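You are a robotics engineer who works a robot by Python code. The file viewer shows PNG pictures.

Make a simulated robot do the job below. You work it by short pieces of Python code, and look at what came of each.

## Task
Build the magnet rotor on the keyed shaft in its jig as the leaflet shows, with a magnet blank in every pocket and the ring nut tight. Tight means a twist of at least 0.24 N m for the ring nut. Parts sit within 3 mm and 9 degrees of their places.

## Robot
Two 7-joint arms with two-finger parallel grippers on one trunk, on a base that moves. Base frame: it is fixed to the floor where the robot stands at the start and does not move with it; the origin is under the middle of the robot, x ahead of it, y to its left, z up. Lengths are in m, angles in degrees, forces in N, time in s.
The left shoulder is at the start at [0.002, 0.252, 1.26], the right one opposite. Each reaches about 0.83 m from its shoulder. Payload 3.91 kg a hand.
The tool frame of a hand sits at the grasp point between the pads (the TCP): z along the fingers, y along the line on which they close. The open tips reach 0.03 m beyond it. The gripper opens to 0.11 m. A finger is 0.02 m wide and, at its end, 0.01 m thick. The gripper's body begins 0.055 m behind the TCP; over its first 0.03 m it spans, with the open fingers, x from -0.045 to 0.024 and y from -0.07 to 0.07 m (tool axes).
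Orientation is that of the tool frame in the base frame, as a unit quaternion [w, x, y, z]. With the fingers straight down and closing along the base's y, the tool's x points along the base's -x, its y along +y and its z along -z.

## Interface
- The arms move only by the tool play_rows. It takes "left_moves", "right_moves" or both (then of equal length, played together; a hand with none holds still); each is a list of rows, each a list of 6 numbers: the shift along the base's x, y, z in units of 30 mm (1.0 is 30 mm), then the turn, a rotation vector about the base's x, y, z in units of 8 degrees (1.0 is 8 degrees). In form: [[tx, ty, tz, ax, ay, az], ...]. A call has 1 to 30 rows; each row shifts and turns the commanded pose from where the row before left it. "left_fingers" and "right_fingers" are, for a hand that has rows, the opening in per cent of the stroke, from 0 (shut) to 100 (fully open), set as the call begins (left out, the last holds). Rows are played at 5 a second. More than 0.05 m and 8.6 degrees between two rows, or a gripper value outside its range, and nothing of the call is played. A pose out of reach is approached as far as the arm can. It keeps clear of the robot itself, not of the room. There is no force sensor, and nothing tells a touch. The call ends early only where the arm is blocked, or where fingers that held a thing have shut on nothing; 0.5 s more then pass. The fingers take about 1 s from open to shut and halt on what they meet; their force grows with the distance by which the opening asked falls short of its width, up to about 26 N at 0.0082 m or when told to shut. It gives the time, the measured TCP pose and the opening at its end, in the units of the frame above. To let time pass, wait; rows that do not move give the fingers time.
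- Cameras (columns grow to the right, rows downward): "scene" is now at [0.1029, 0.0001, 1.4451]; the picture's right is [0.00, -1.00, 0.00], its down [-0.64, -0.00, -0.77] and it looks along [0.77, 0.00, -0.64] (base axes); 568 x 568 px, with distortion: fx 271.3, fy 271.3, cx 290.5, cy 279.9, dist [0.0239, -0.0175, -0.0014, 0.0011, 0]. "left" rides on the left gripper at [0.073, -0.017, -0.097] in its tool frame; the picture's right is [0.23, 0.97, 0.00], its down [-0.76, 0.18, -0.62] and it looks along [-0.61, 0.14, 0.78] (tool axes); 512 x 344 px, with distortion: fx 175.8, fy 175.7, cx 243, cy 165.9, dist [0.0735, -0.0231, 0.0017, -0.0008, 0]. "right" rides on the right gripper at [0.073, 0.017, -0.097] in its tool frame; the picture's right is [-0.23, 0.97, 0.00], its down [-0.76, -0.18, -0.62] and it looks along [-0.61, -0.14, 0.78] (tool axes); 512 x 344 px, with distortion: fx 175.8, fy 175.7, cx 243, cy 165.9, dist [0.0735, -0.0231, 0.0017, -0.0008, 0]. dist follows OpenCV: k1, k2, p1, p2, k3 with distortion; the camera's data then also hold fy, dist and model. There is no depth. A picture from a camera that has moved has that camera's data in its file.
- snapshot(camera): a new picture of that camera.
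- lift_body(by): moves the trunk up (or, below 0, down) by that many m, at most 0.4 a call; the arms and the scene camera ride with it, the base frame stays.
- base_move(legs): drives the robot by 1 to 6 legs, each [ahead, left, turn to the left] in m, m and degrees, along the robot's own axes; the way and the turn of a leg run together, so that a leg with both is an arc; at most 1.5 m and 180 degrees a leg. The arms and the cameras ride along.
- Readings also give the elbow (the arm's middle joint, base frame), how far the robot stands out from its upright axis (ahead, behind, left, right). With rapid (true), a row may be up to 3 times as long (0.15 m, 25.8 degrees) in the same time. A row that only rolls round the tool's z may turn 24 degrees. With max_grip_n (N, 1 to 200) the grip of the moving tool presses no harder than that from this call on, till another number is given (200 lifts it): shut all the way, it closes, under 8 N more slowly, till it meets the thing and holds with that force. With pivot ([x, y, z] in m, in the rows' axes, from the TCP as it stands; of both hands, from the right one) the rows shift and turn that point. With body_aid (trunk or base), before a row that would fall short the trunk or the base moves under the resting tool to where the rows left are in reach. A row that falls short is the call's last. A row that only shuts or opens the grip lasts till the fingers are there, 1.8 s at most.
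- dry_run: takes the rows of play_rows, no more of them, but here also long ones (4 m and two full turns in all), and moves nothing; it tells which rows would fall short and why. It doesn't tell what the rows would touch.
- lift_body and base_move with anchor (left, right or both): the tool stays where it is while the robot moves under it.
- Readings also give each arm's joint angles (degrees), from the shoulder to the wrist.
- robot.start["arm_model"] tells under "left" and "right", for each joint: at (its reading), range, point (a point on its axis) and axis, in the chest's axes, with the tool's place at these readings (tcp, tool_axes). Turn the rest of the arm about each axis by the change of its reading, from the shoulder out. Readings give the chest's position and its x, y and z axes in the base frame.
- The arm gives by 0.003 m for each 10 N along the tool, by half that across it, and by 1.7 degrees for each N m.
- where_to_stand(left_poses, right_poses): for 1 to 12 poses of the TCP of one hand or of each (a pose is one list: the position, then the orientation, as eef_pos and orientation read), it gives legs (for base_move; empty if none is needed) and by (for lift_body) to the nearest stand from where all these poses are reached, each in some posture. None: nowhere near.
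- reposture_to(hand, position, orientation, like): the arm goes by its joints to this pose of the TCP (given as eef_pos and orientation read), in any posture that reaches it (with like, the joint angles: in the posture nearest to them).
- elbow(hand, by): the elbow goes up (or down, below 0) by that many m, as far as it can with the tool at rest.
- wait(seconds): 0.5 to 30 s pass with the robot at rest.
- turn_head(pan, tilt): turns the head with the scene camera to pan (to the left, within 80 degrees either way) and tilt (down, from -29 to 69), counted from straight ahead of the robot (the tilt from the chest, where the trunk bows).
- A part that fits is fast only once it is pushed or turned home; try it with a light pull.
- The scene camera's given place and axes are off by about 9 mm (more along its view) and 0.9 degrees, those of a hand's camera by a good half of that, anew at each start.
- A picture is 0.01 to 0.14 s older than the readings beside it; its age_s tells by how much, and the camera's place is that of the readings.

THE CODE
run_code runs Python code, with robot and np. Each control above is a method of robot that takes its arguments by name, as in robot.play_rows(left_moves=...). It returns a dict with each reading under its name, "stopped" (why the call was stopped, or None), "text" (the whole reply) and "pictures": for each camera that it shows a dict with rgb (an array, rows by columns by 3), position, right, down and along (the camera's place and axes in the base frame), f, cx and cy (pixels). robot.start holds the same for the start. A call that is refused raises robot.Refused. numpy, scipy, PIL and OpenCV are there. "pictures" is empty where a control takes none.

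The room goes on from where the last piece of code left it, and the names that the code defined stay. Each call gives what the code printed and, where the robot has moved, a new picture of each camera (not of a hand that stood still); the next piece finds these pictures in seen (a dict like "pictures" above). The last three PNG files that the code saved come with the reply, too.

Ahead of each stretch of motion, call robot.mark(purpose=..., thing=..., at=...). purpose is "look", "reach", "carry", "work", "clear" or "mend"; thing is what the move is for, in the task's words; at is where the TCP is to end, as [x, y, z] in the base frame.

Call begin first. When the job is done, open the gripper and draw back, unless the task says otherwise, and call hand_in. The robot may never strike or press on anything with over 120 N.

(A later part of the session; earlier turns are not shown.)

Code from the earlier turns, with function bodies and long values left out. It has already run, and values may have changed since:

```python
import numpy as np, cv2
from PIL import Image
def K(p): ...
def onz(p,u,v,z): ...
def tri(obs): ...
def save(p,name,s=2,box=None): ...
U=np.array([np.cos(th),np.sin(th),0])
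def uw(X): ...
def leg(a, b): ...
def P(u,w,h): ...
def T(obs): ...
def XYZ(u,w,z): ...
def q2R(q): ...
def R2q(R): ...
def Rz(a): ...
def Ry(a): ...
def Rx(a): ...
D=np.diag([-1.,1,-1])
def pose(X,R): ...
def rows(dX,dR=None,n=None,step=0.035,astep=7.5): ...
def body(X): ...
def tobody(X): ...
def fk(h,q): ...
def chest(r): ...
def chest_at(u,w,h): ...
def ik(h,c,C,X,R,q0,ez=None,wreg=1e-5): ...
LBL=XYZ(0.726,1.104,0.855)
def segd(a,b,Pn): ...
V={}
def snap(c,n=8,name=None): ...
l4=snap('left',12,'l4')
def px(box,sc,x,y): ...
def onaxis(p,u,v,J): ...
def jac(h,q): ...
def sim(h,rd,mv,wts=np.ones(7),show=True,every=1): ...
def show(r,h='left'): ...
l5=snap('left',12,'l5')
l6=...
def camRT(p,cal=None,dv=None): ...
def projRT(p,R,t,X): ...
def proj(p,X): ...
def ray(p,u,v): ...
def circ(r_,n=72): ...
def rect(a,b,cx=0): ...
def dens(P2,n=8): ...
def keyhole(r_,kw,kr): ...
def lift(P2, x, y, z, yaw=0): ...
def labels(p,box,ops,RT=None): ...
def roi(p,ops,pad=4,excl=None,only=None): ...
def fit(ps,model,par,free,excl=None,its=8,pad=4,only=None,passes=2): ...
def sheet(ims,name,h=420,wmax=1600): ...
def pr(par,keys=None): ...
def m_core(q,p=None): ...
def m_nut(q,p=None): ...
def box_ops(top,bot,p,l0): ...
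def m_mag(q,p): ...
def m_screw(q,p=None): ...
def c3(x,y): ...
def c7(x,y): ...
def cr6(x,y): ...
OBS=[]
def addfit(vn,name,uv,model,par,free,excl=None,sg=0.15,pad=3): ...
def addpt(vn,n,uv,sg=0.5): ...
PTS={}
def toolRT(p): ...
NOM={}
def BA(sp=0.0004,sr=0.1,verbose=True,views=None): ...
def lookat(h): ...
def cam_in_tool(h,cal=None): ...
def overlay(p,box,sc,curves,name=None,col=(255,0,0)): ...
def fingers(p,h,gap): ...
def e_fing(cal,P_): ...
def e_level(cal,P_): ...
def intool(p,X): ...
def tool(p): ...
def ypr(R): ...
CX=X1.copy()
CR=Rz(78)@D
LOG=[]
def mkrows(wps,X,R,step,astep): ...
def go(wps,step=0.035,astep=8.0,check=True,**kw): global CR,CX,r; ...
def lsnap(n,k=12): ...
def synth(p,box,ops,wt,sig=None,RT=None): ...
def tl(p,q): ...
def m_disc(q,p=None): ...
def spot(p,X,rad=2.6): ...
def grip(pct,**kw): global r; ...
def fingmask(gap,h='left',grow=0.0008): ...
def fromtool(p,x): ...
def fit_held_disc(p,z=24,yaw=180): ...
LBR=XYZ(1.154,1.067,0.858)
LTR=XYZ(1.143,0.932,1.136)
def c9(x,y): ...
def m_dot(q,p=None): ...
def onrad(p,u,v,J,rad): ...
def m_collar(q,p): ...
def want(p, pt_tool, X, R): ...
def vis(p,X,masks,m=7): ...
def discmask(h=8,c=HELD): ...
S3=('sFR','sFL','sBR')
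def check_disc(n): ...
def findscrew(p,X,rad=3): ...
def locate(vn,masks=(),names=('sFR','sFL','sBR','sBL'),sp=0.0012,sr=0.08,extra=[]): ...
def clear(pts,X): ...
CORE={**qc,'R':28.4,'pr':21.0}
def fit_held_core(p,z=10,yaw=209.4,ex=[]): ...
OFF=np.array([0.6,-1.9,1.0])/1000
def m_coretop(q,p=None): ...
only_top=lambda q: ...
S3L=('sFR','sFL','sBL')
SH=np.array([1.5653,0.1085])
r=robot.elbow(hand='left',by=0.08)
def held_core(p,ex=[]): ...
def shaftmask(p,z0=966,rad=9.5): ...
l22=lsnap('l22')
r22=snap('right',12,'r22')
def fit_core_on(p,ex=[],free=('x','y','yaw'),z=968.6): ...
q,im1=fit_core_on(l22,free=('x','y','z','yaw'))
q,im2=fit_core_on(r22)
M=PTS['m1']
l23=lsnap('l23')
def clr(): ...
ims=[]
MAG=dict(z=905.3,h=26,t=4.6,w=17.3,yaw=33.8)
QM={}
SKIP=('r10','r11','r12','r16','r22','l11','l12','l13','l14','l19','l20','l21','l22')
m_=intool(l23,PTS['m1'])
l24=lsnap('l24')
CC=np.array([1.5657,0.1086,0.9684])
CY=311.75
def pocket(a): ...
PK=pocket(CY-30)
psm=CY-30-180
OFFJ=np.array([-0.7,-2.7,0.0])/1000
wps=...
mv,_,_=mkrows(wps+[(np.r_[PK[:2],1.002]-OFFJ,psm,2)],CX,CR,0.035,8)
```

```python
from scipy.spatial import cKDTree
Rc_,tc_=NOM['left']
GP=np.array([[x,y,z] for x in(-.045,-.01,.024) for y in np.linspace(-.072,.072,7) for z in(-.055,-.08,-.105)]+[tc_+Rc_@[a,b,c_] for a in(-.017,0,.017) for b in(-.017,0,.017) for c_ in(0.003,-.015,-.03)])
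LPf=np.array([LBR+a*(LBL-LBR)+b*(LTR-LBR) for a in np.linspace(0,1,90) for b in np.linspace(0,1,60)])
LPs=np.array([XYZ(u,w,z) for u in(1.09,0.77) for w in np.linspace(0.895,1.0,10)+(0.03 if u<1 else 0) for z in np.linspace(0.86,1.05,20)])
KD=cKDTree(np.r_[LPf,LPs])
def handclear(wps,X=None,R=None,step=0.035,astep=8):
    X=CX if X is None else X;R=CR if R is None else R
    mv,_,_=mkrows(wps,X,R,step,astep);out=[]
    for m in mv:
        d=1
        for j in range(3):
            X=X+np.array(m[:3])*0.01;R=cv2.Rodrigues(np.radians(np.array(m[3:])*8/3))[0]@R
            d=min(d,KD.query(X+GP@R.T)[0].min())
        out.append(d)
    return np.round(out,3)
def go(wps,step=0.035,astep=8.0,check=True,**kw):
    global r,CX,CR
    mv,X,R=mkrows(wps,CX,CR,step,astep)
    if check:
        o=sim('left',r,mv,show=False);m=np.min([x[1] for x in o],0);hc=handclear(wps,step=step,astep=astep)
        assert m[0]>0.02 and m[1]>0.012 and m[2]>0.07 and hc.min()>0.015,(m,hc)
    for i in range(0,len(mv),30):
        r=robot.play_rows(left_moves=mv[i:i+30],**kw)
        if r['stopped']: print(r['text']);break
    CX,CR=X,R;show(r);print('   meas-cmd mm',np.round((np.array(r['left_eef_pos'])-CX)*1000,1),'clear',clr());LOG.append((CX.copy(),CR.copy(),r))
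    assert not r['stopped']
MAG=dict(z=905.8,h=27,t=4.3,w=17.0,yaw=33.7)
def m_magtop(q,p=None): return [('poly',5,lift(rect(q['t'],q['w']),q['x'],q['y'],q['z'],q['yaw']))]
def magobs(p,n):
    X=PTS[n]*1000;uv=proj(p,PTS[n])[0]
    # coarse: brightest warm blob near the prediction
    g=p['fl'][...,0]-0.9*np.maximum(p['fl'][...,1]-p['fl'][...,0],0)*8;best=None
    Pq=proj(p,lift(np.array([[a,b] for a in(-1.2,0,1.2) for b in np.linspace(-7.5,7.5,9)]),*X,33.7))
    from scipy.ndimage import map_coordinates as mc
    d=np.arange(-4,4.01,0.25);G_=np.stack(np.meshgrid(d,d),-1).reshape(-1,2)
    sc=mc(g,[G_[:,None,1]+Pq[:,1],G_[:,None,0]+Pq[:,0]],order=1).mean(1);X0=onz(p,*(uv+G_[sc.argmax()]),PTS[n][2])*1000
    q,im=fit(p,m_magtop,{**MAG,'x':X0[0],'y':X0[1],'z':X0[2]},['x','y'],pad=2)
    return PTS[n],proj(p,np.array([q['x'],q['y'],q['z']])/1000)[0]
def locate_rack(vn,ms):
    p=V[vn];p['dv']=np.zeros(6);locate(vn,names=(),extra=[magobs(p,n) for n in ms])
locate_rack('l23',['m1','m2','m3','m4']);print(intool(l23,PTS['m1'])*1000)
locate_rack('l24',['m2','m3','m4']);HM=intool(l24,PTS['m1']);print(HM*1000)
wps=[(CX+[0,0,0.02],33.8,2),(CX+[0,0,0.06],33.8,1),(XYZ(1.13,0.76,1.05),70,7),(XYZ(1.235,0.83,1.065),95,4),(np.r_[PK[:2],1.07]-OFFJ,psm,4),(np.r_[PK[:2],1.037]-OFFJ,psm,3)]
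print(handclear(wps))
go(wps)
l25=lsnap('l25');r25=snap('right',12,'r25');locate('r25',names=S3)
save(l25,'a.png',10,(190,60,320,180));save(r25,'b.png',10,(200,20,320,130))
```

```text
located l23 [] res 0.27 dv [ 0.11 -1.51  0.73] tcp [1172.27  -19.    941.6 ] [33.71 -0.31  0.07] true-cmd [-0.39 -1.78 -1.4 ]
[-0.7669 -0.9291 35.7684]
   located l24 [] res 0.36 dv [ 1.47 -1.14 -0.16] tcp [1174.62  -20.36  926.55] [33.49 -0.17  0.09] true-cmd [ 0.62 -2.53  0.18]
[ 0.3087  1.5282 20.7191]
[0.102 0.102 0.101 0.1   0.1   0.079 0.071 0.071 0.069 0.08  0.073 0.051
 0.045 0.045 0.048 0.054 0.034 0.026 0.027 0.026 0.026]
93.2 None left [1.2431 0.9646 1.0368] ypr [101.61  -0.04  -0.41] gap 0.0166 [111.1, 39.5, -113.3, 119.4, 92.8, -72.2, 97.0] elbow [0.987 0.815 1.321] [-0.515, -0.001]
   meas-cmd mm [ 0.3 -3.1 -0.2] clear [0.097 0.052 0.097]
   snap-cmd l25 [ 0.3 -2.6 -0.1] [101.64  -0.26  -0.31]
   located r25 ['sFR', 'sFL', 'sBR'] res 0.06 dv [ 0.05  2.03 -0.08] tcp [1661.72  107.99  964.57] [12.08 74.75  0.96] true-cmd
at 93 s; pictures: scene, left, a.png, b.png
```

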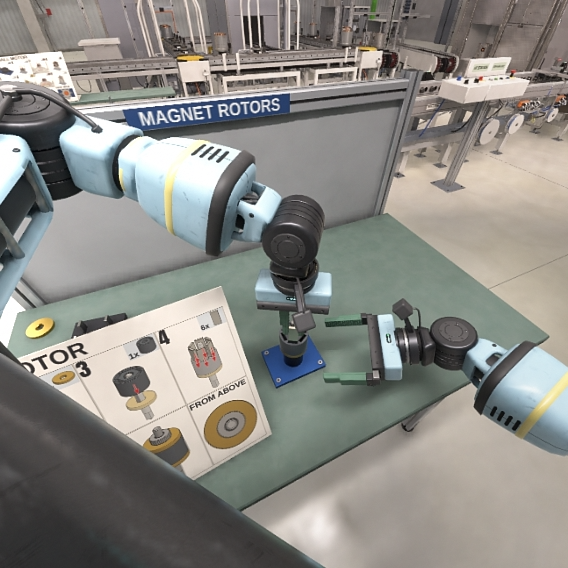

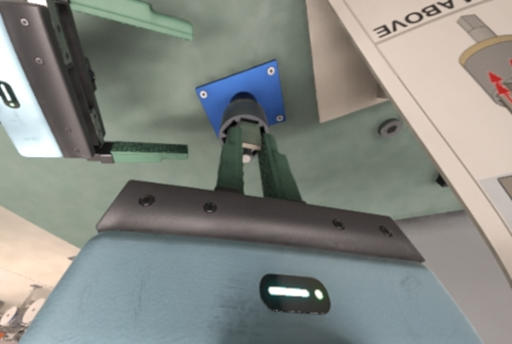

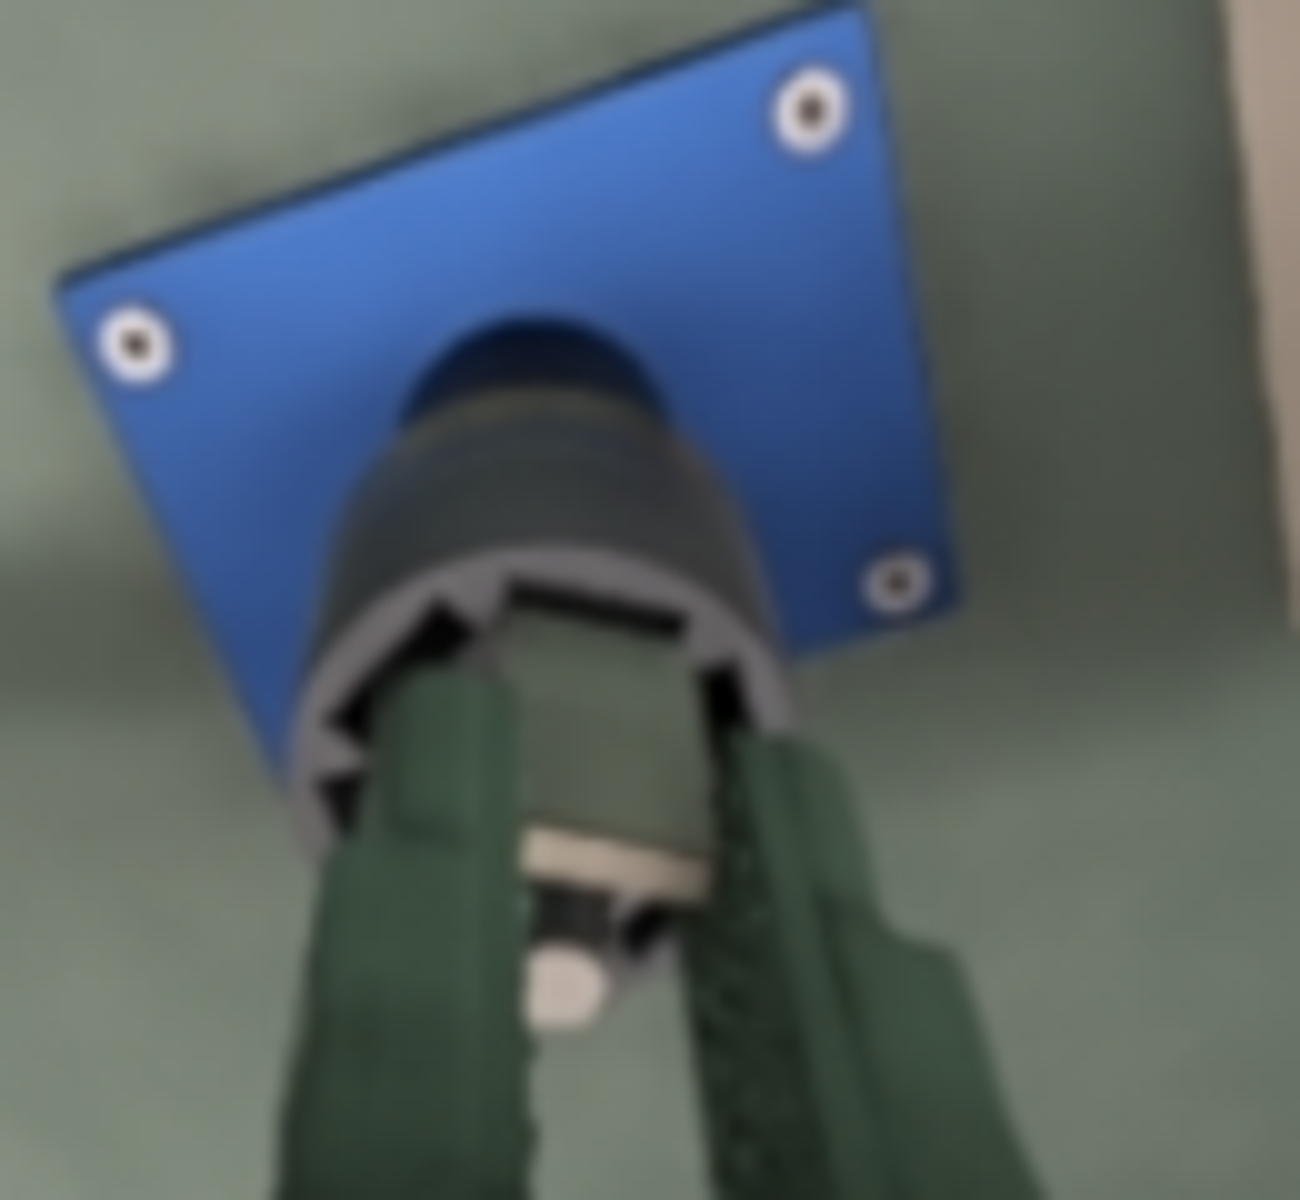

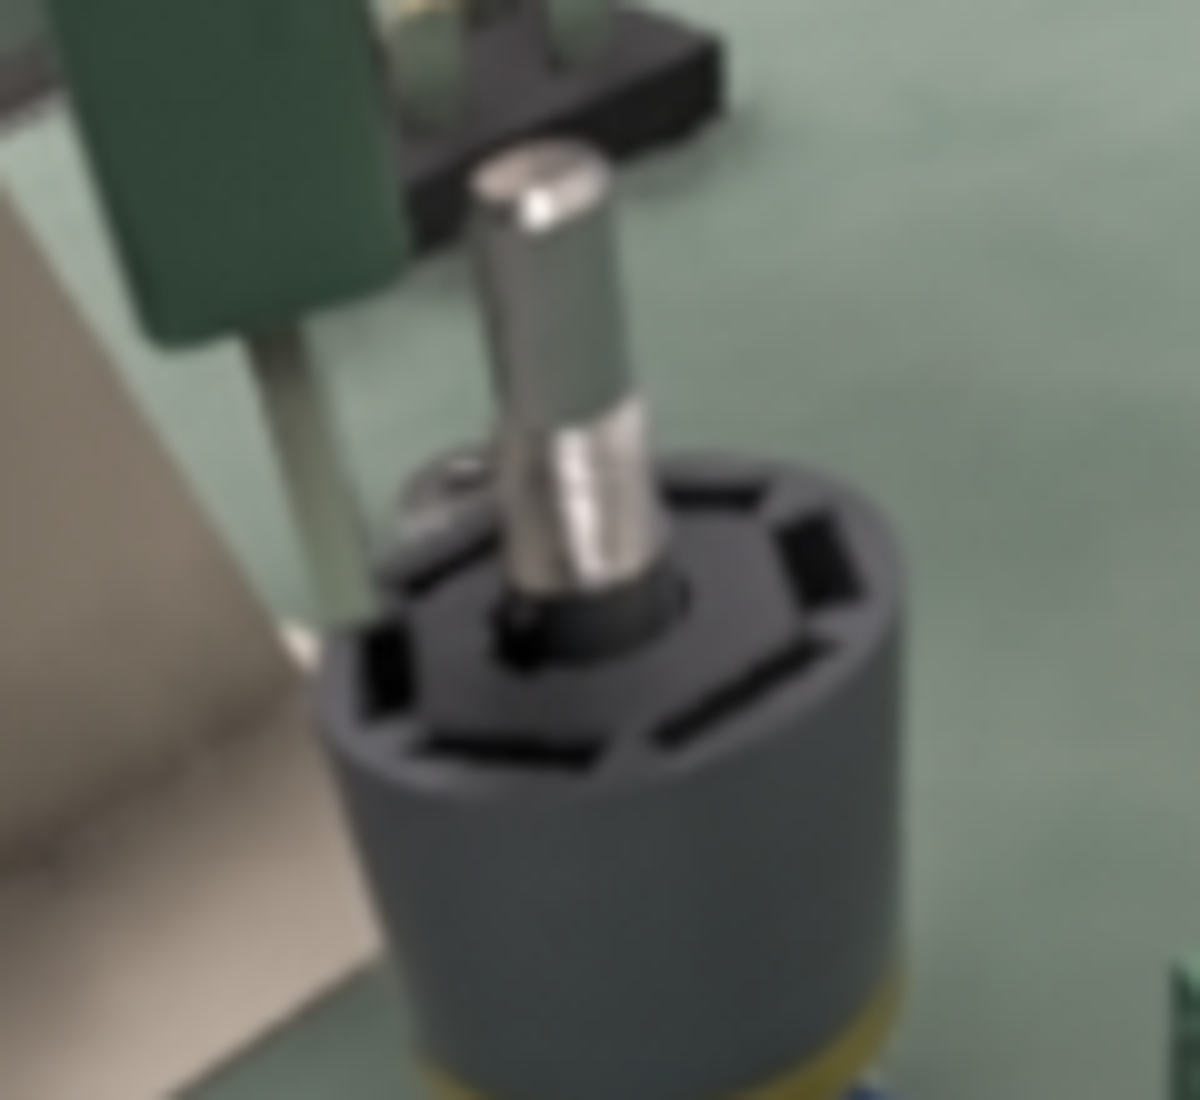

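```python
locate('l25',fingmask(0.0166),names=S3L)
ML=39.0
def magverts(p,top,bot):
    o=rect(4.3,17.0)/1000
    return np.array([fromtool(p,np.r_[top[:2]+a,top[2]]) for a in o]),np.array([fromtool(p,np.r_[bot[:2]+a,bot[2]]) for a in o])
def magoverlay(pl,pr_,top,bot,name='a.png'):
    T_,B_=magverts(pl,top,bot);out=[]
    for p,b in((pl,(215,100,285,170)),(pr_,(210,35,295,105))):
        cs=[proj(p,T_),proj(p,B_)]+[proj(p,[T_[i],B_[i]]) for i in range(4)]
        cs+=[proj(p,lift(rect(6.7,19.7,21),*(CC*1000),CY+30+60*i)) for i in range(6)]
        out.append(overlay(p,b,10,cs))
    Image.fromarray(np.concatenate(out,1)).save(name)
from scipy.ndimage import map_coordinates as mc, gaussian_filter1d as gf
def profile(p,z,xs,y0=0.00035):
    ys=y0+np.linspace(-0.005,0.005,11)
    uv=projRT(p,*cam_in_tool('left'),np.array([[x,y,z] for x in xs for y in ys]))
    return np.stack([mc(p['fl'][...,c],[uv[:,1],uv[:,0]],order=3).reshape(len(xs),-1).mean(1) for c in range(3)],1)
def magtop_x(p,z):
    xs=np.arange(-0.009,0.009,0.0001);g=(profile(p,z,xs)[:,0]/255)**1.6;d=np.gradient(gf(g,2))
    k=43;sc=d[:-k]-d[k:];i=sc.argmax();a=i-6+d[max(i-6,0):i+7].argmax();b=i+k-6+d[i+k-6:i+k+7].argmin();return (xs[a]+xs[b])/2,xs[b]-xs[a]
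print(magtop_x(l24,HM[2]),magtop_x(l25,HM[2]))
xs=np.arange(-0.003,0.010,0.0005);print(np.c_[xs*1000,profile(l25,HM[2]+ML/1000,xs)].round(1))
top=np.array([magtop_x(l25,HM[2])[0],0.00035,HM[2]]);bot=top+[0,0,ML/1000]
print((fromtool(l25,bot)-PK)*1000,intool(l25,PK)*1000)
magoverlay(l25,r25,top,bot)
```

```text
located l25 ['sFR', 'sFL', 'sBL'] res 0.05 dv [ 0.4  -0.23 -1.24] tcp [1570.95   87.03 1037.74] [101.66  -0.24  -0.31] true-cmd [ 0.28 -3.71  0.74]
(np.float64(0.000199999999999945), np.float64(0.004199999999999975)) (np.float64(-0.00010000000000005317), np.float64(0.003999999999999976))
[[ -3.   85.6  93.4  80.8]
 [ -2.5  85.1  92.8  80.3]
 [ -2.   84.3  91.9  79.6]
 [ -1.5  83.   90.5  78.4]
 [ -1.   81.2  88.6  76.8]
 [ -0.5  79.1  86.4  74.8]
 [  0.   76.9  84.1  72.9]
 [  0.5  75.   82.   71.1]
 [  1.   73.5  80.1  69.8]
 [  1.5  71.6  77.8  68.2]
 [  2.   67.2  72.6  64.1]
 [  2.5  57.9  62.6  55.4]
 [  3.   44.7  48.4  42.8]
 [  3.5  31.3  34.1  30. ]
 [  4.   21.7  23.5  20.9]
 [  4.5  18.8  19.6  18.3]
 [  5.   24.2  24.   23.7]
 [  5.5  37.5  36.5  36.9]
 [  6.   55.9  54.2  55.2]
 [  6.5  75.3  73.1  74.5]
 [  7.   91.4  88.6  90.3]
 [  7.5 100.9  97.8  99.8]
 [  8.  104.4 101.1 103.3]
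 [  8.5 104.8 101.6 103.8]
 [  9.  103.2 100.3 102.4]
 [  9.5  98.2  95.8  97.7]]
[ 0.8747 -0.6722  9.6228] [-0.894   1.1225 69.3414]
at 93 s; pictures: a.png
```

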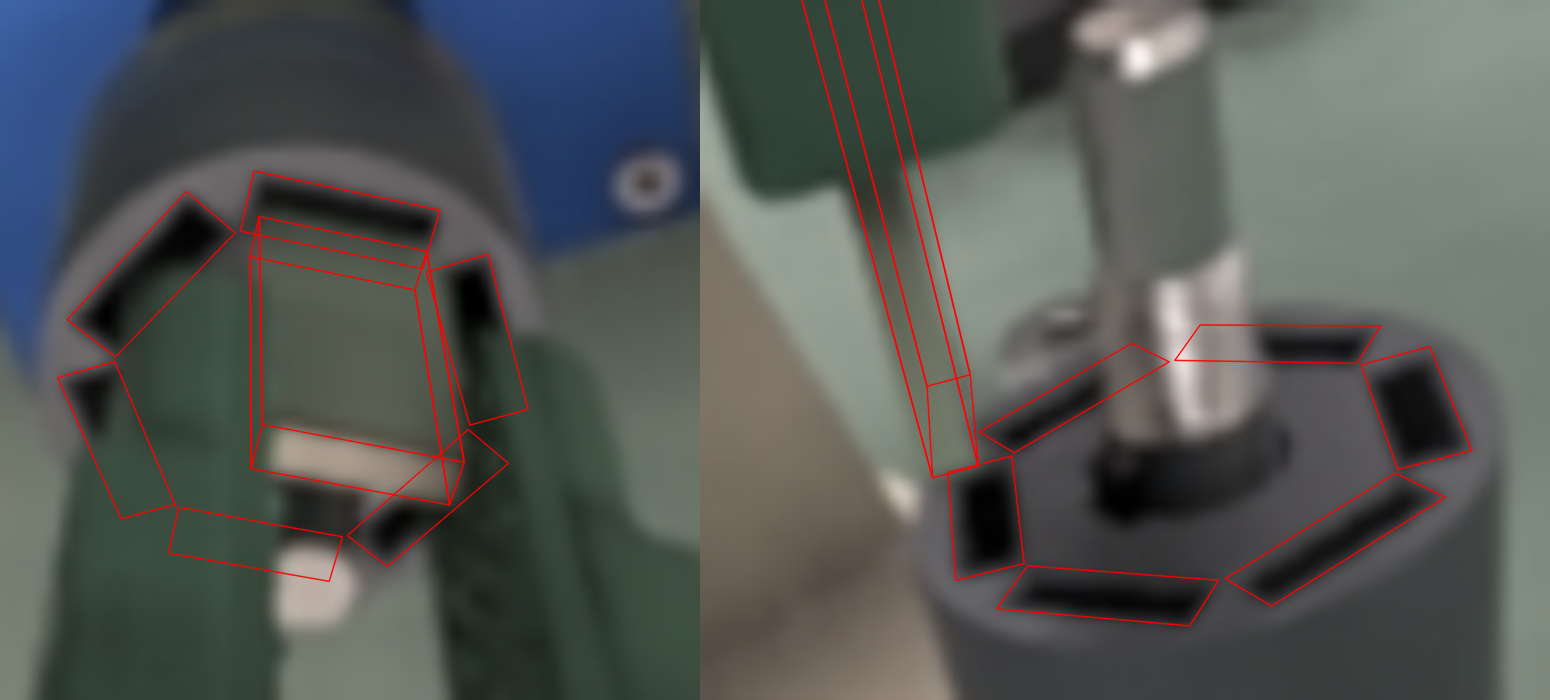

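```python
bot=np.array([0.0007,0.00035,HM[2]+0.039])
go([want(l25,bot,PK+[0,0,0.002],psm)+(2,)])
l26=lsnap('l26');r26=snap('right',12,'r26');locate('r26',names=S3);locate('l26',fingmask(0.0166),names=S3L)
print('pocket - blank, tool axes',(intool(l26,PK)-bot)*1000)
magoverlay(l26,r26,top+[0.0005,0,0],bot)
```

```text
93.9 None left [1.2433 0.9623 1.0304] ypr [101.61  -0.19   0.31] gap 0.0166 [110.3, 39.2, -113.8, 118.7, 92.1, -72.0, 96.7] elbow [0.99  0.815 1.316] [-0.515, -0.001]
   meas-cmd mm [-0.2 -3.1  1. ] clear [0.095 0.047 0.098]
   snap-cmd l26 [-0.2 -2.8 -0.2] [101.78  -0.32   0.11]
   located r26 ['sFR', 'sFL', 'sBR'] res 0.04 dv [ 0.13  1.93 -0.  ] tcp [1661.76  108.23  964.28] [11.95 74.77  0.86] true-cmd 
   located l26 ['sFR', 'sFL', 'sBL'] res 0.13 dv [ 0.28  0.22 -1.3 ] tcp [1569.73   89.02 1030.3 ] [101.69  -0.32   0.14] true-cmd [-0.17 -3.49  0.92]
pocket - blank, tool axes [ 0.6539 -0.5434  2.1703]
at 94 s; pictures: scene, left, a.png
```

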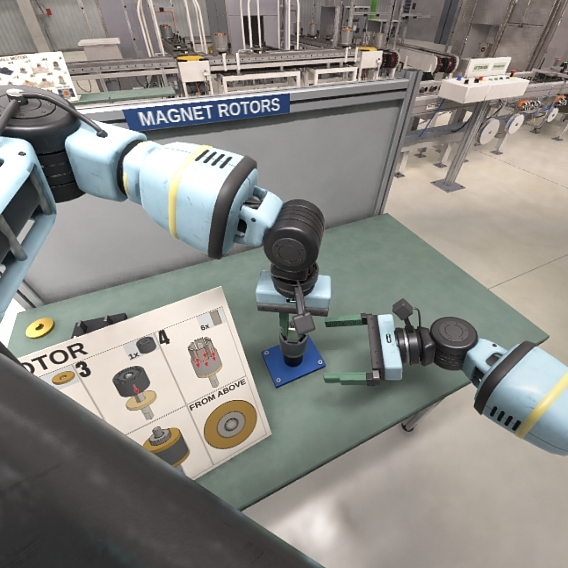

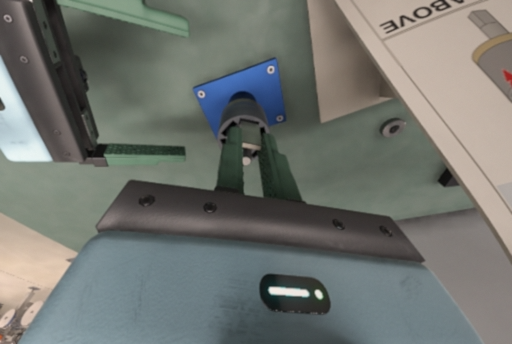

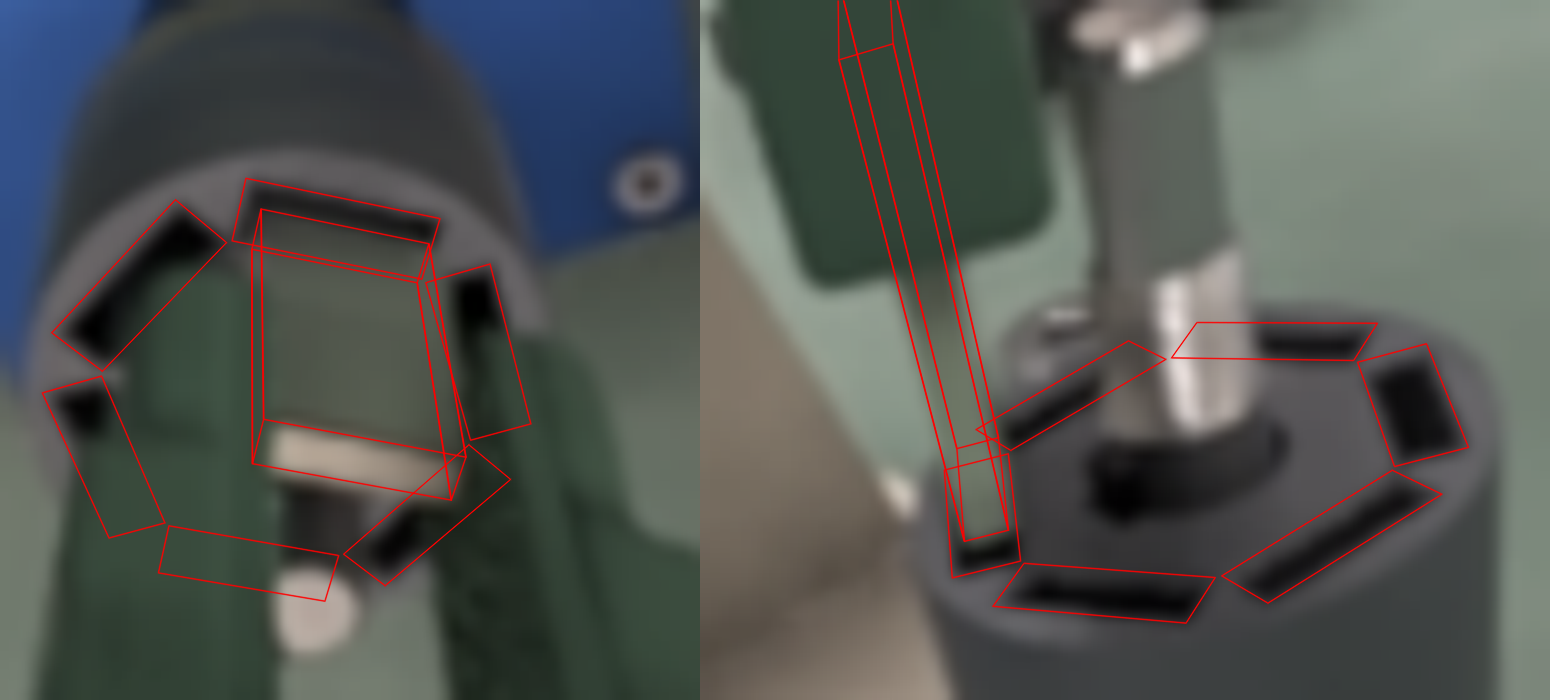

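```python
d=CR@np.array([0.4,-0.5,0])/1000
go([(CX+d+[0,0,-0.001],CR,1),(CX+d+[0,0,-0.009],CR,3)])
l27=lsnap('l27',8);r27=snap('right',8,'r27');locate('r27',names=S3);locate('l27',fingmask(0.0166),names=S3L)
print('pocket - blank, tool axes',(intool(l27,PK)-bot)*1000,magtop_x(l27,HM[2]))
magoverlay(l27,r27,top+[0.0005,0,0],bot)
```

```text
95.0 None left [1.2447 0.9623 1.0206] ypr [101.61  -0.11   0.23] gap 0.0166 [109.2, 38.9, -114.2, 118.4, 90.9, -71.3, 97.1] elbow [0.996 0.813 1.31 ] [-0.515, -0.001]
   meas-cmd mm [ 0.2 -1.9  0.2] clear [0.093 0.039 0.098]
   snap-cmd l27 [-0.8 -3.4  0.6] [101.71  -0.16   0.23]
   located r27 ['sFR', 'sFL', 'sBR'] res 0.04 dv [ 0.07  1.78 -0.25] tcp [1661.68  108.03  964.77] [12.01 74.77  0.9 ] true-cmd 
   located l27 ['sFR', 'sFL', 'sBL'] res 0.06 dv [-0.77 -0.05 -0.2 ] tcp [1570.52   89.01 1021.09] [101.69  -0.16   0.22] true-cmd [ 0.05 -3.21  0.71]
pocket - blank, tool axes [ 0.289   0.1826 -7.0338] (np.float64(-5.377642775528102e-17), np.float64(0.003999999999999976))
at 95 s; pictures: scene, left, a.png
```

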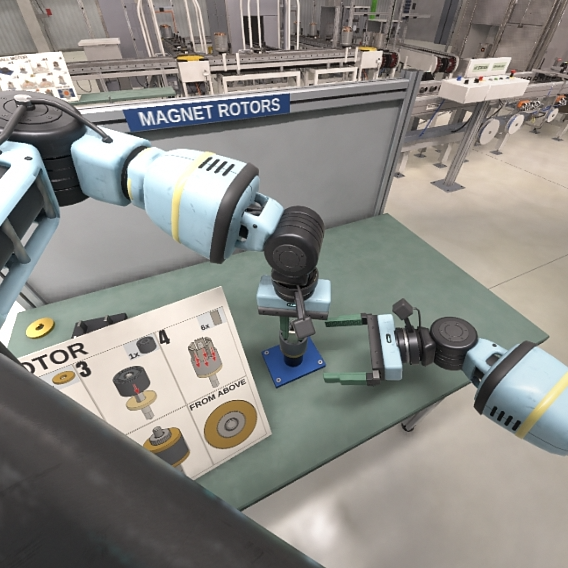

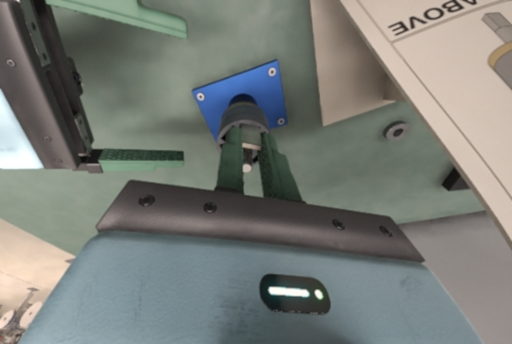

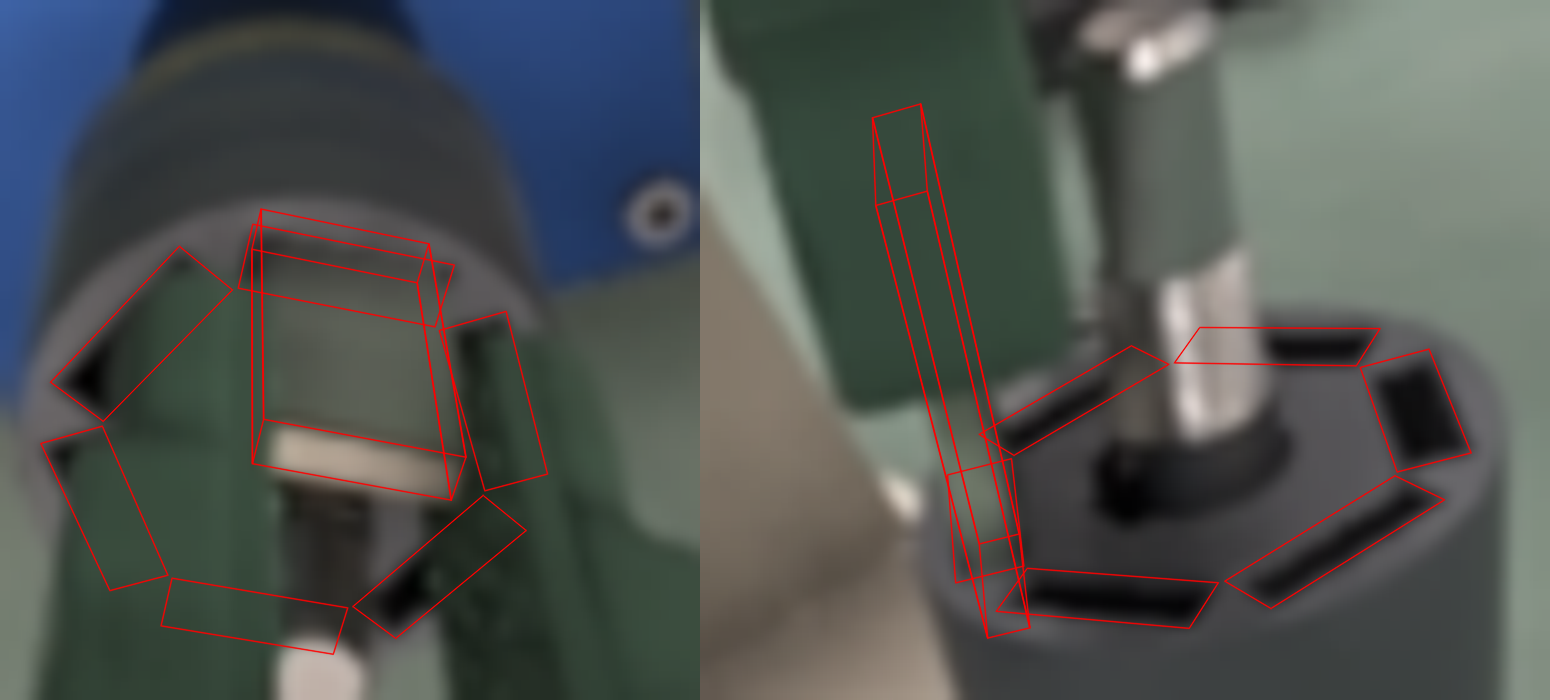

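```python
go([(CX+[0,0,-0.019],CR,3)])
robot.mark(purpose="clear",thing="magnet blank 1",at=[PK[0],PK[1],1.05])
grip(27)
l28=lsnap('l28',8);r28=snap('right',8,'r28')
save(l28,'a.png',8,(190,70,320,200));save(r28,'b.png',9,(200,20,320,130))
```

```text
96.0 None left [1.2447 0.9632 1.002 ] ypr [101.61  -0.27   0.22] gap 0.0166 [107.2, 38.4, -115.1, 117.8, 88.6, -70.0, 97.6] elbow [0.996 0.814 1.299] [-0.515, -0.001]
   meas-cmd mm [ 0.8 -2.6  0.6] clear [0.088 0.026 0.098]
96.5 None left [1.2449 0.963  1.002 ] ypr [101.61  -0.02   0.16] gap 0.0298 [107.1, 38.5, -115.0, 117.6, 88.8, -70.0, 97.4] elbow [0.999 0.813 1.299] [-0.515, -0.001]
   snap-cmd l28 [ 1.2 -2.8  1.8] [101.77  -0.02   0.29]
at 97 s; pictures: scene, left, a.png, b.png
```

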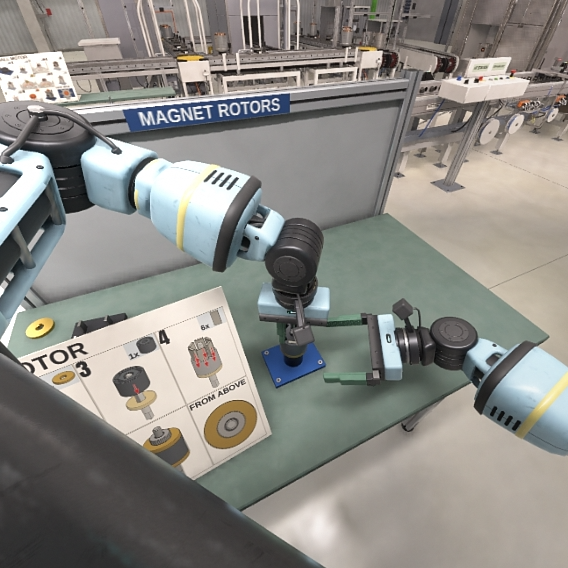

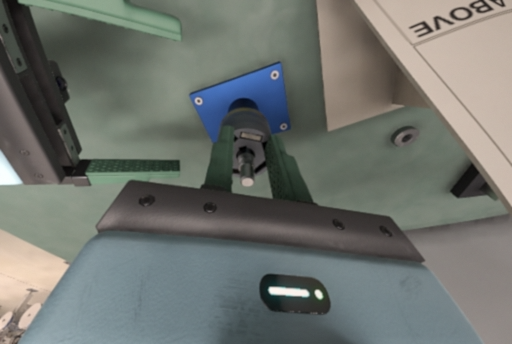

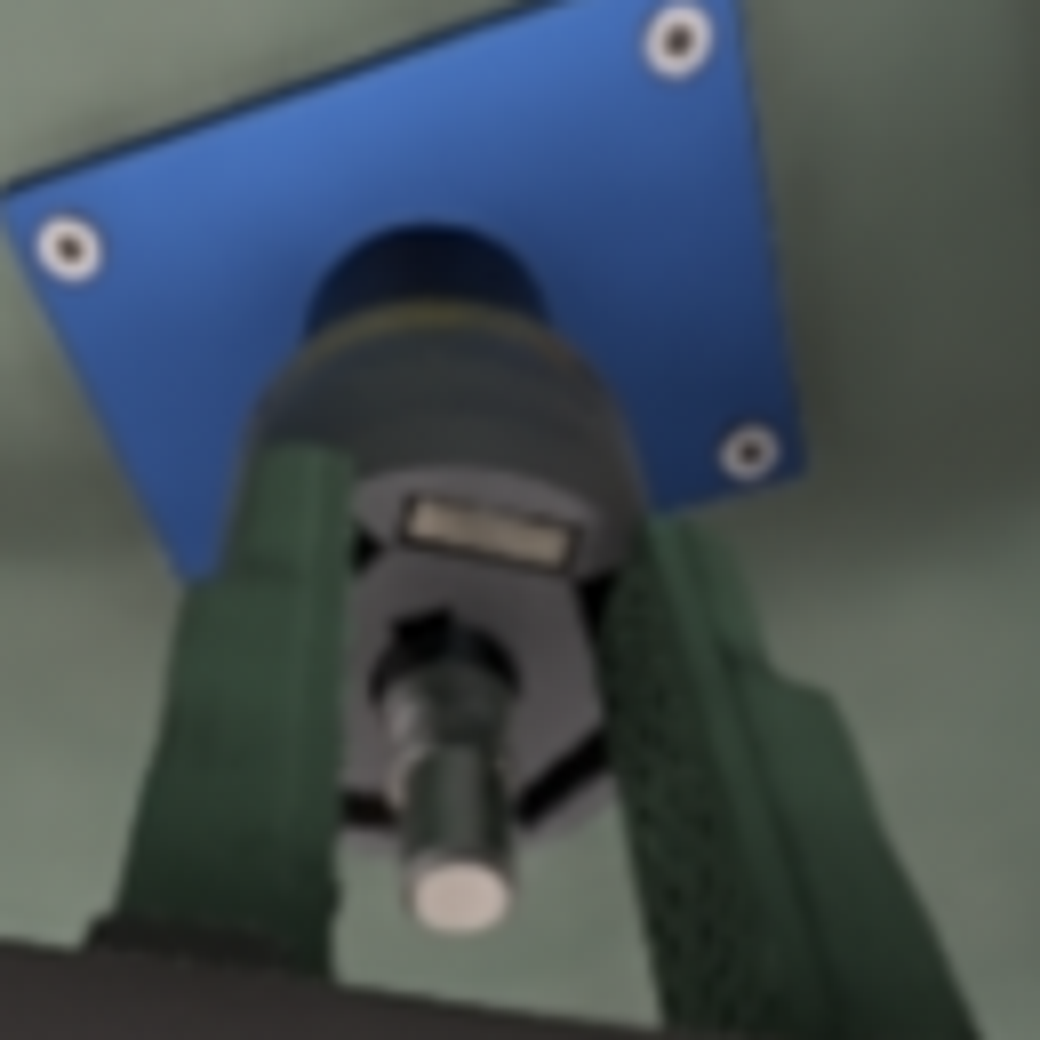

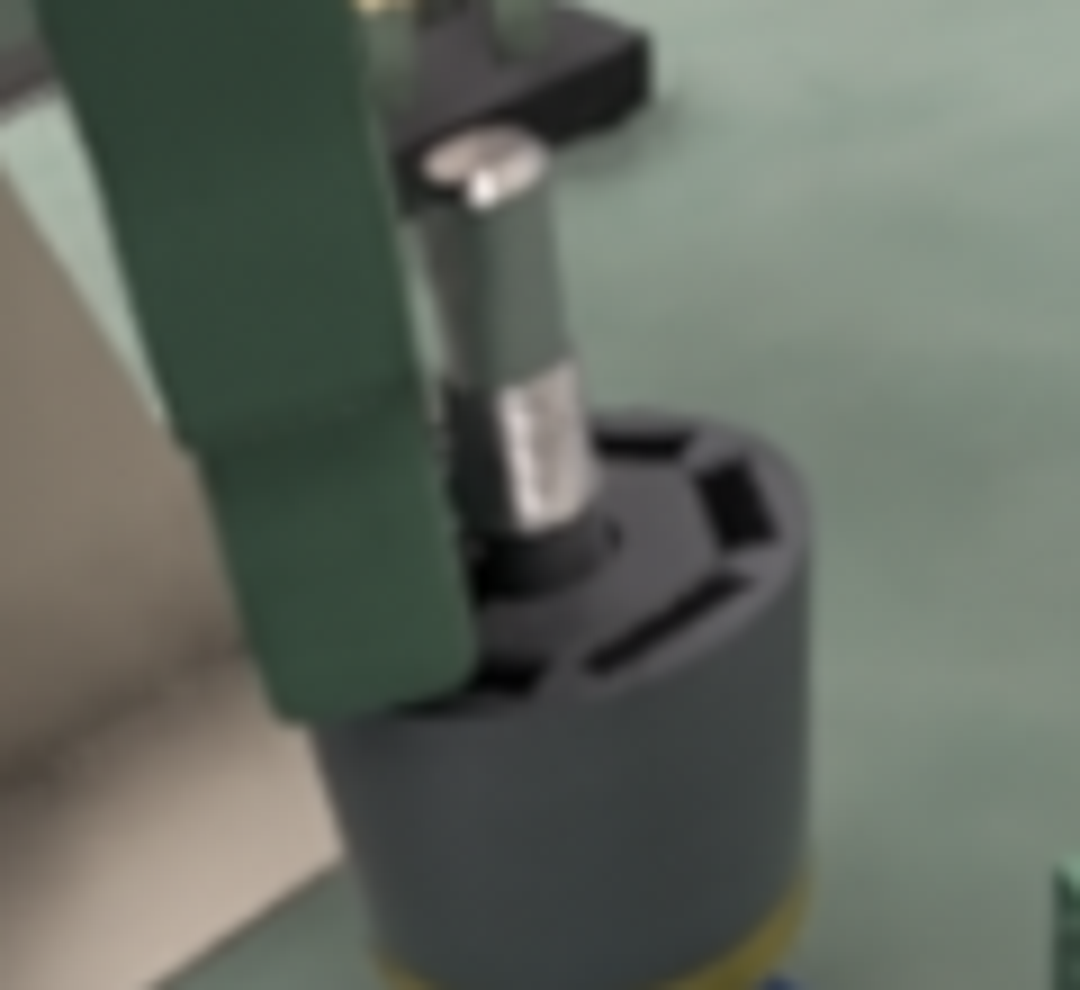

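```python
def m_rack(q,p):
    a=(q['x'],q['y']);o=rect(q['a'],q['b']);ops=box_ops(lift(o,*a,q['z'],q['ang']),lift(o,*a,q['z']-q['h'],q['ang']),p,3)
    ops[-1]=('poly',5,dens(ops[-1][2],12));return ops
def rackex(p,q,gap,ms):
    ex=fingmask(gap)+[proj(p,dens(lift(rect(q['a']-12,q['b']-12),q['x'],q['y'],q['z'],q['ang']),8))]
    for n in ms:
        X=PTS[n]*1000;ex.append(cv2.convexHull(proj(p,np.r_[lift(rect(14,27),*X,33.7),lift(rect(14,27),X[0],X[1],879,33.7)]).astype(np.float32))[:,0])
    return ex
ALLM=['m%d'%i for i in range(1,7)];c0=np.mean([PTS[n] for n in ALLM],0)*1000
RACK=dict(x=c0[0],y=c0[1],z=879.5,a=109,b=146,h=21,ang=33.7)
vs=[(l23,.0326),(l24,.0166),(l5,.079),(l6,.079),(l4,.0833)]
RACK,im=fit([v for v,_ in vs],m_rack,RACK,['x','y','z','a','b','ang','h'],excl=[rackex(v,RACK,g,ALLM) for v,g in vs],pad=5,passes=1);print(pr(RACK))
def locate_rack(vn,gap,ms):
    p=V[vn];p['dv']=np.zeros(6)
    for k in range(2):
        q,im=fit(p,m_rack,RACK,['x','y','z'],excl=rackex(p,RACK,gap,ms),pad=5,passes=1)
        d=np.array([RACK[k]-q[k] for k in 'xyz'])/1000;p['dv']=p['dv']+np.r_[camRT(p,np.zeros(6),np.zeros(6))[0].T@d,0,0,0]
    Rt,t=tool(p);print('   rack',vn,'rms',round(q['rms'],2),'dv',np.round(p['dv'][:3]*1000,2),'true-cmd',np.round((t-p['cmd'][0])*1000,2))
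locate_rack('l24',.0166,ALLM);print(intool(l24,PTS['m1'])*1000)
LEFT=['m2','m3','m4','m5','m6'];OFFR=np.array([0.0,-2.0,-1.0])/1000;NV=[28]
def nv(): NV[0]+=1;return str(NV[0])
def to_magnet(n,k):
    M=PTS[n];ps=ypr(CR)[0];f=lambda t:ps+(33.7-ps)*t
    robot.mark(purpose="reach",thing="magnet blank %d"%k,at=[M[0],M[1],0.926])
    return [(np.r_[CX[:2],1.048],ps,2),(XYZ(1.245,0.86,1.06),f(.1)),(XYZ(1.13,0.76,1.04),f(.45)),(np.r_[M[:2],0.985]+0.03*U-OFFR,f(.95)),(np.r_[M[:2],0.942]-OFFR,33.7,2)]
def pick(n):
    global HM,lg
    i=nv();p=lsnap('l'+i,8);locate_rack('l'+i,r['left_finger_gap'],LEFT)
    X,uv=magobs(p,n);m_=intool(p,onz(p,*uv,X[2]));print('   blank in tool',np.round(m_*1000,2),'by rack',np.round(intool(p,X)*1000,2))
    assert np.linalg.norm(m_-intool(p,X))<0.0015 and np.abs(m_[:2]).max()<0.005
    go([(CX+CR@(m_-[0,0.0003,0.0185]),33.7,2)]);grip(0)
    i=nv();lg=lsnap('l'+i,8);locate_rack('l'+i,0.0166,LEFT);HM=intool(lg,X);print('   held',np.round(HM*1000,2),magtop_x(lg,HM[2]))
    assert 0.015<r['left_finger_gap']<0.018
    LEFT.remove(n)
go(to_magnet('m3',2));pick('m3');save(lg,'a.png',6,(170,60,330,200))
```

```text
{'x': 1125.5, 'y': 1.86, 'z': 879.3, 'a': 109.4, 'b': 148.72, 'h': 17.98, 'ang': 33.73, 'rms': 2.87}
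   rack l24 rms 2.7 dv [ 1.25 -0.95  0.17] true-cmd [ 0.79 -2.32 -0.01]
[ 0.5423  1.4379 20.5253]
100.8 None left [0.8792 0.7407 0.9421] ypr [33.35 -0.33 -0.1 ] gap 0.0298 [109.5, 105.3, -122.6, 110.0, 79.8, -72.1, -41.2] elbow [0.649 0.925 1.234] [-0.515, -0.001]
   meas-cmd mm [ 0.7 -2.4 -0.9] clear [0.045 0.084 0.215]
   snap-cmd l29 [-0.6 -3.2  0.2] [33.5  -0.33 -0.04]
   rack l29 rms 2.14 dv [-0.04 -0.9   1.15] true-cmd [-0.53 -3.23 -1.25]
   blank in tool [-0.75  0.42 36.01] by rack [-0.91  0.76 36.01]
101.6 None left [0.88   0.7404 0.9243] ypr [33.46 -0.33 -0.1 ] gap 0.0298 [108.2, 103.5, -125.3, 108.5, 79.5, -68.0, -40.5] elbow [0.659 0.92  1.232] [-0.515, -0.001]
   meas-cmd mm [ 0.6 -2.3 -1.2] clear [0.047 0.086 0.216]
102.2 None left [0.88   0.7406 0.9245] ypr [33.46 -0.33 -0.1 ] gap 0.0169 [108.2, 103.5, -125.2, 108.6, 79.5, -68.1, -40.5] elbow [0.659 0.92  1.232] [-0.515, -0.001]
   snap-cmd l30 [ 0.3 -3.1 -0.3] [33.65 -0.37  0.05]
   rack l30 rms 2.11 dv [ 0.65 -0.76  1.03] true-cmd [-0.13 -2.65 -1.58]
   held [ 0.39  0.33 18.16] (np.float64(0.0005499999999999429), np.float64(0.004299999999999974))
at 102 s; pictures: scene, left, a.png
```

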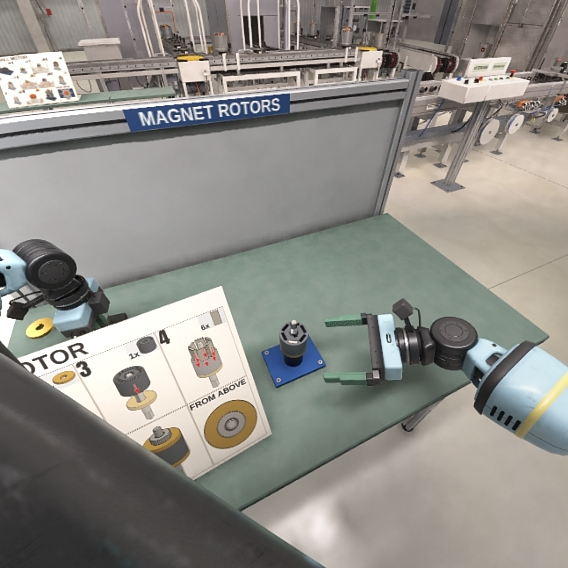

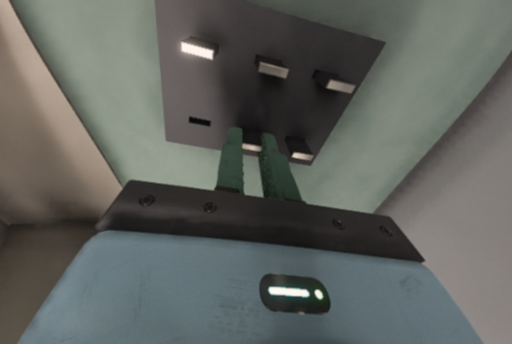

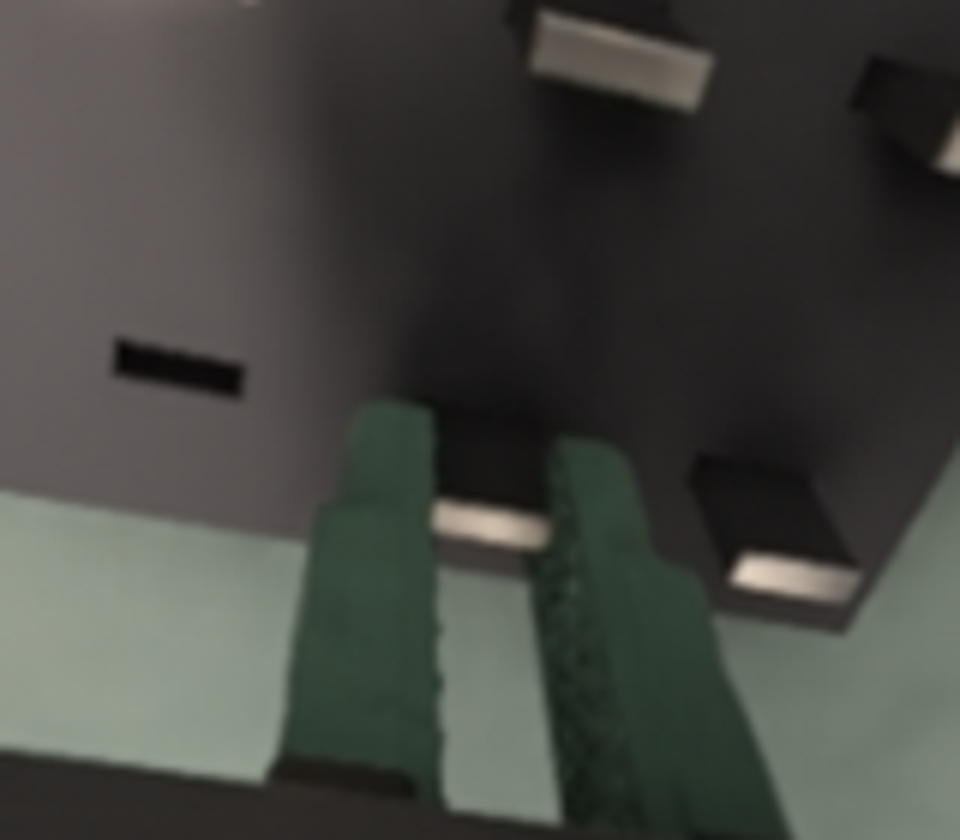

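```python
def rotormask(p,zt=969): return [cv2.convexHull(proj(p,np.r_[lift(circ(29),*(SH*1000),920),lift(circ(29),*(SH*1000),zt),lift(circ(20),*(SH*1000),871)]).astype(np.float32))[:,0],shaftmask(p)]
OFFJ=np.array([0.1,-3.0,0.6])/1000
def carry_wps(a,ps):
    global PK,psm
    PK=pocket(a);psm=ps;f=lambda t:33.7+(ps-33.7)*t
    b=np.array([HM[0],0.00035,HM[2]+0.039]);Xh=PK+[0,0,0.005]-Rz(ps)@D@b-OFFJ
    return [(CX+[0,0,0.02],33.7,2),(CX+[0,0,0.06],33.7,1),(XYZ(1.13,0.76,1.05),f(.5)),(XYZ(1.24,0.83,1.068),f(.8)),(np.r_[Xh[:2],1.072],ps),(Xh,ps,3)]
def magbot_x(p,z):
    xs=np.arange(-0.001,0.0055,0.0001);g=(profile(p,z,xs)[:,1]/255)**2.2;d=np.gradient(gf(g,2));i=d.argmin();return xs[i]-0.00215,d[i]*1000
def look_mag(name='a.png'):
    global lm,rm,top,bot
    i=nv();lm=lsnap('l'+i,10);rm=snap('right',8,'r'+i);locate('r'+i,names=S3);locate('l'+i,fingmask(0.0166)+rotormask(lm))
    tx=magtop_x(lm,HM[2]);bx_=magbot_x(lm,HM[2]+0.039);print('   top x',np.round(np.array(tx)*1000,2),'bottom x',round(bx_[0]*1000,2),bx_[1])
    top=np.array([tx[0],0.00035,HM[2]]);bot=top+[0.0003,0,0.039]
    print('   pocket - blank, tool axes',np.round((intool(lm,PK)-bot)*1000,2));magoverlay(lm,rm,top,bot,name)
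wps=carry_wps(CY+150,CY+150-540);print(handclear(wps))
robot.mark(purpose="carry",thing="magnet blank 2",at=[PK[0],PK[1],1.002])
go(wps);look_mag()
```

```text
[0.142 0.142 0.142 0.132 0.124 0.116 0.111 0.096 0.085 0.081 0.081 0.08
 0.08  0.078 0.072 0.07  0.052 0.04  0.037 0.037 0.037 0.037]
107.0 None left [1.2645 0.926  1.0308] ypr [-78.39   0.09  -0.07] gap 0.0168 [105.8, 40.2, -108.8, 110.5, 92.3, -75.5, -91.5] elbow [0.988 0.814 1.295] [-0.515, -0.001]
   meas-cmd mm [ 0.7 -1.   0.8] clear [0.086 0.056 0.121]
   snap-cmd l31 [ 0.1 -2.2  1. ] [-78.36  -0.11   0.09]
   located r31 ['sFR', 'sFL', 'sBR'] res 0.04 dv [ 0.1   2.19 -0.03] tcp [1661.72  108.08  964.34] [11.98 74.75  0.87] true-cmd 
   located l31 ['sFR', 'sBR', 'sBL'] res 0.06 dv [ 0.59 -1.48 -1.65] tcp [1560.79  131.79 1031.29] [-78.36  -0.07   0.1 ] true-cmd [-0.27  0.08  1.33]
   top x [4.35 4.9 ] bottom x 0.95 -3.7487931
   pocket - blank, tool axes [-7.27 -0.37  5.73]
at 107 s; pictures: scene, left, a.png
```

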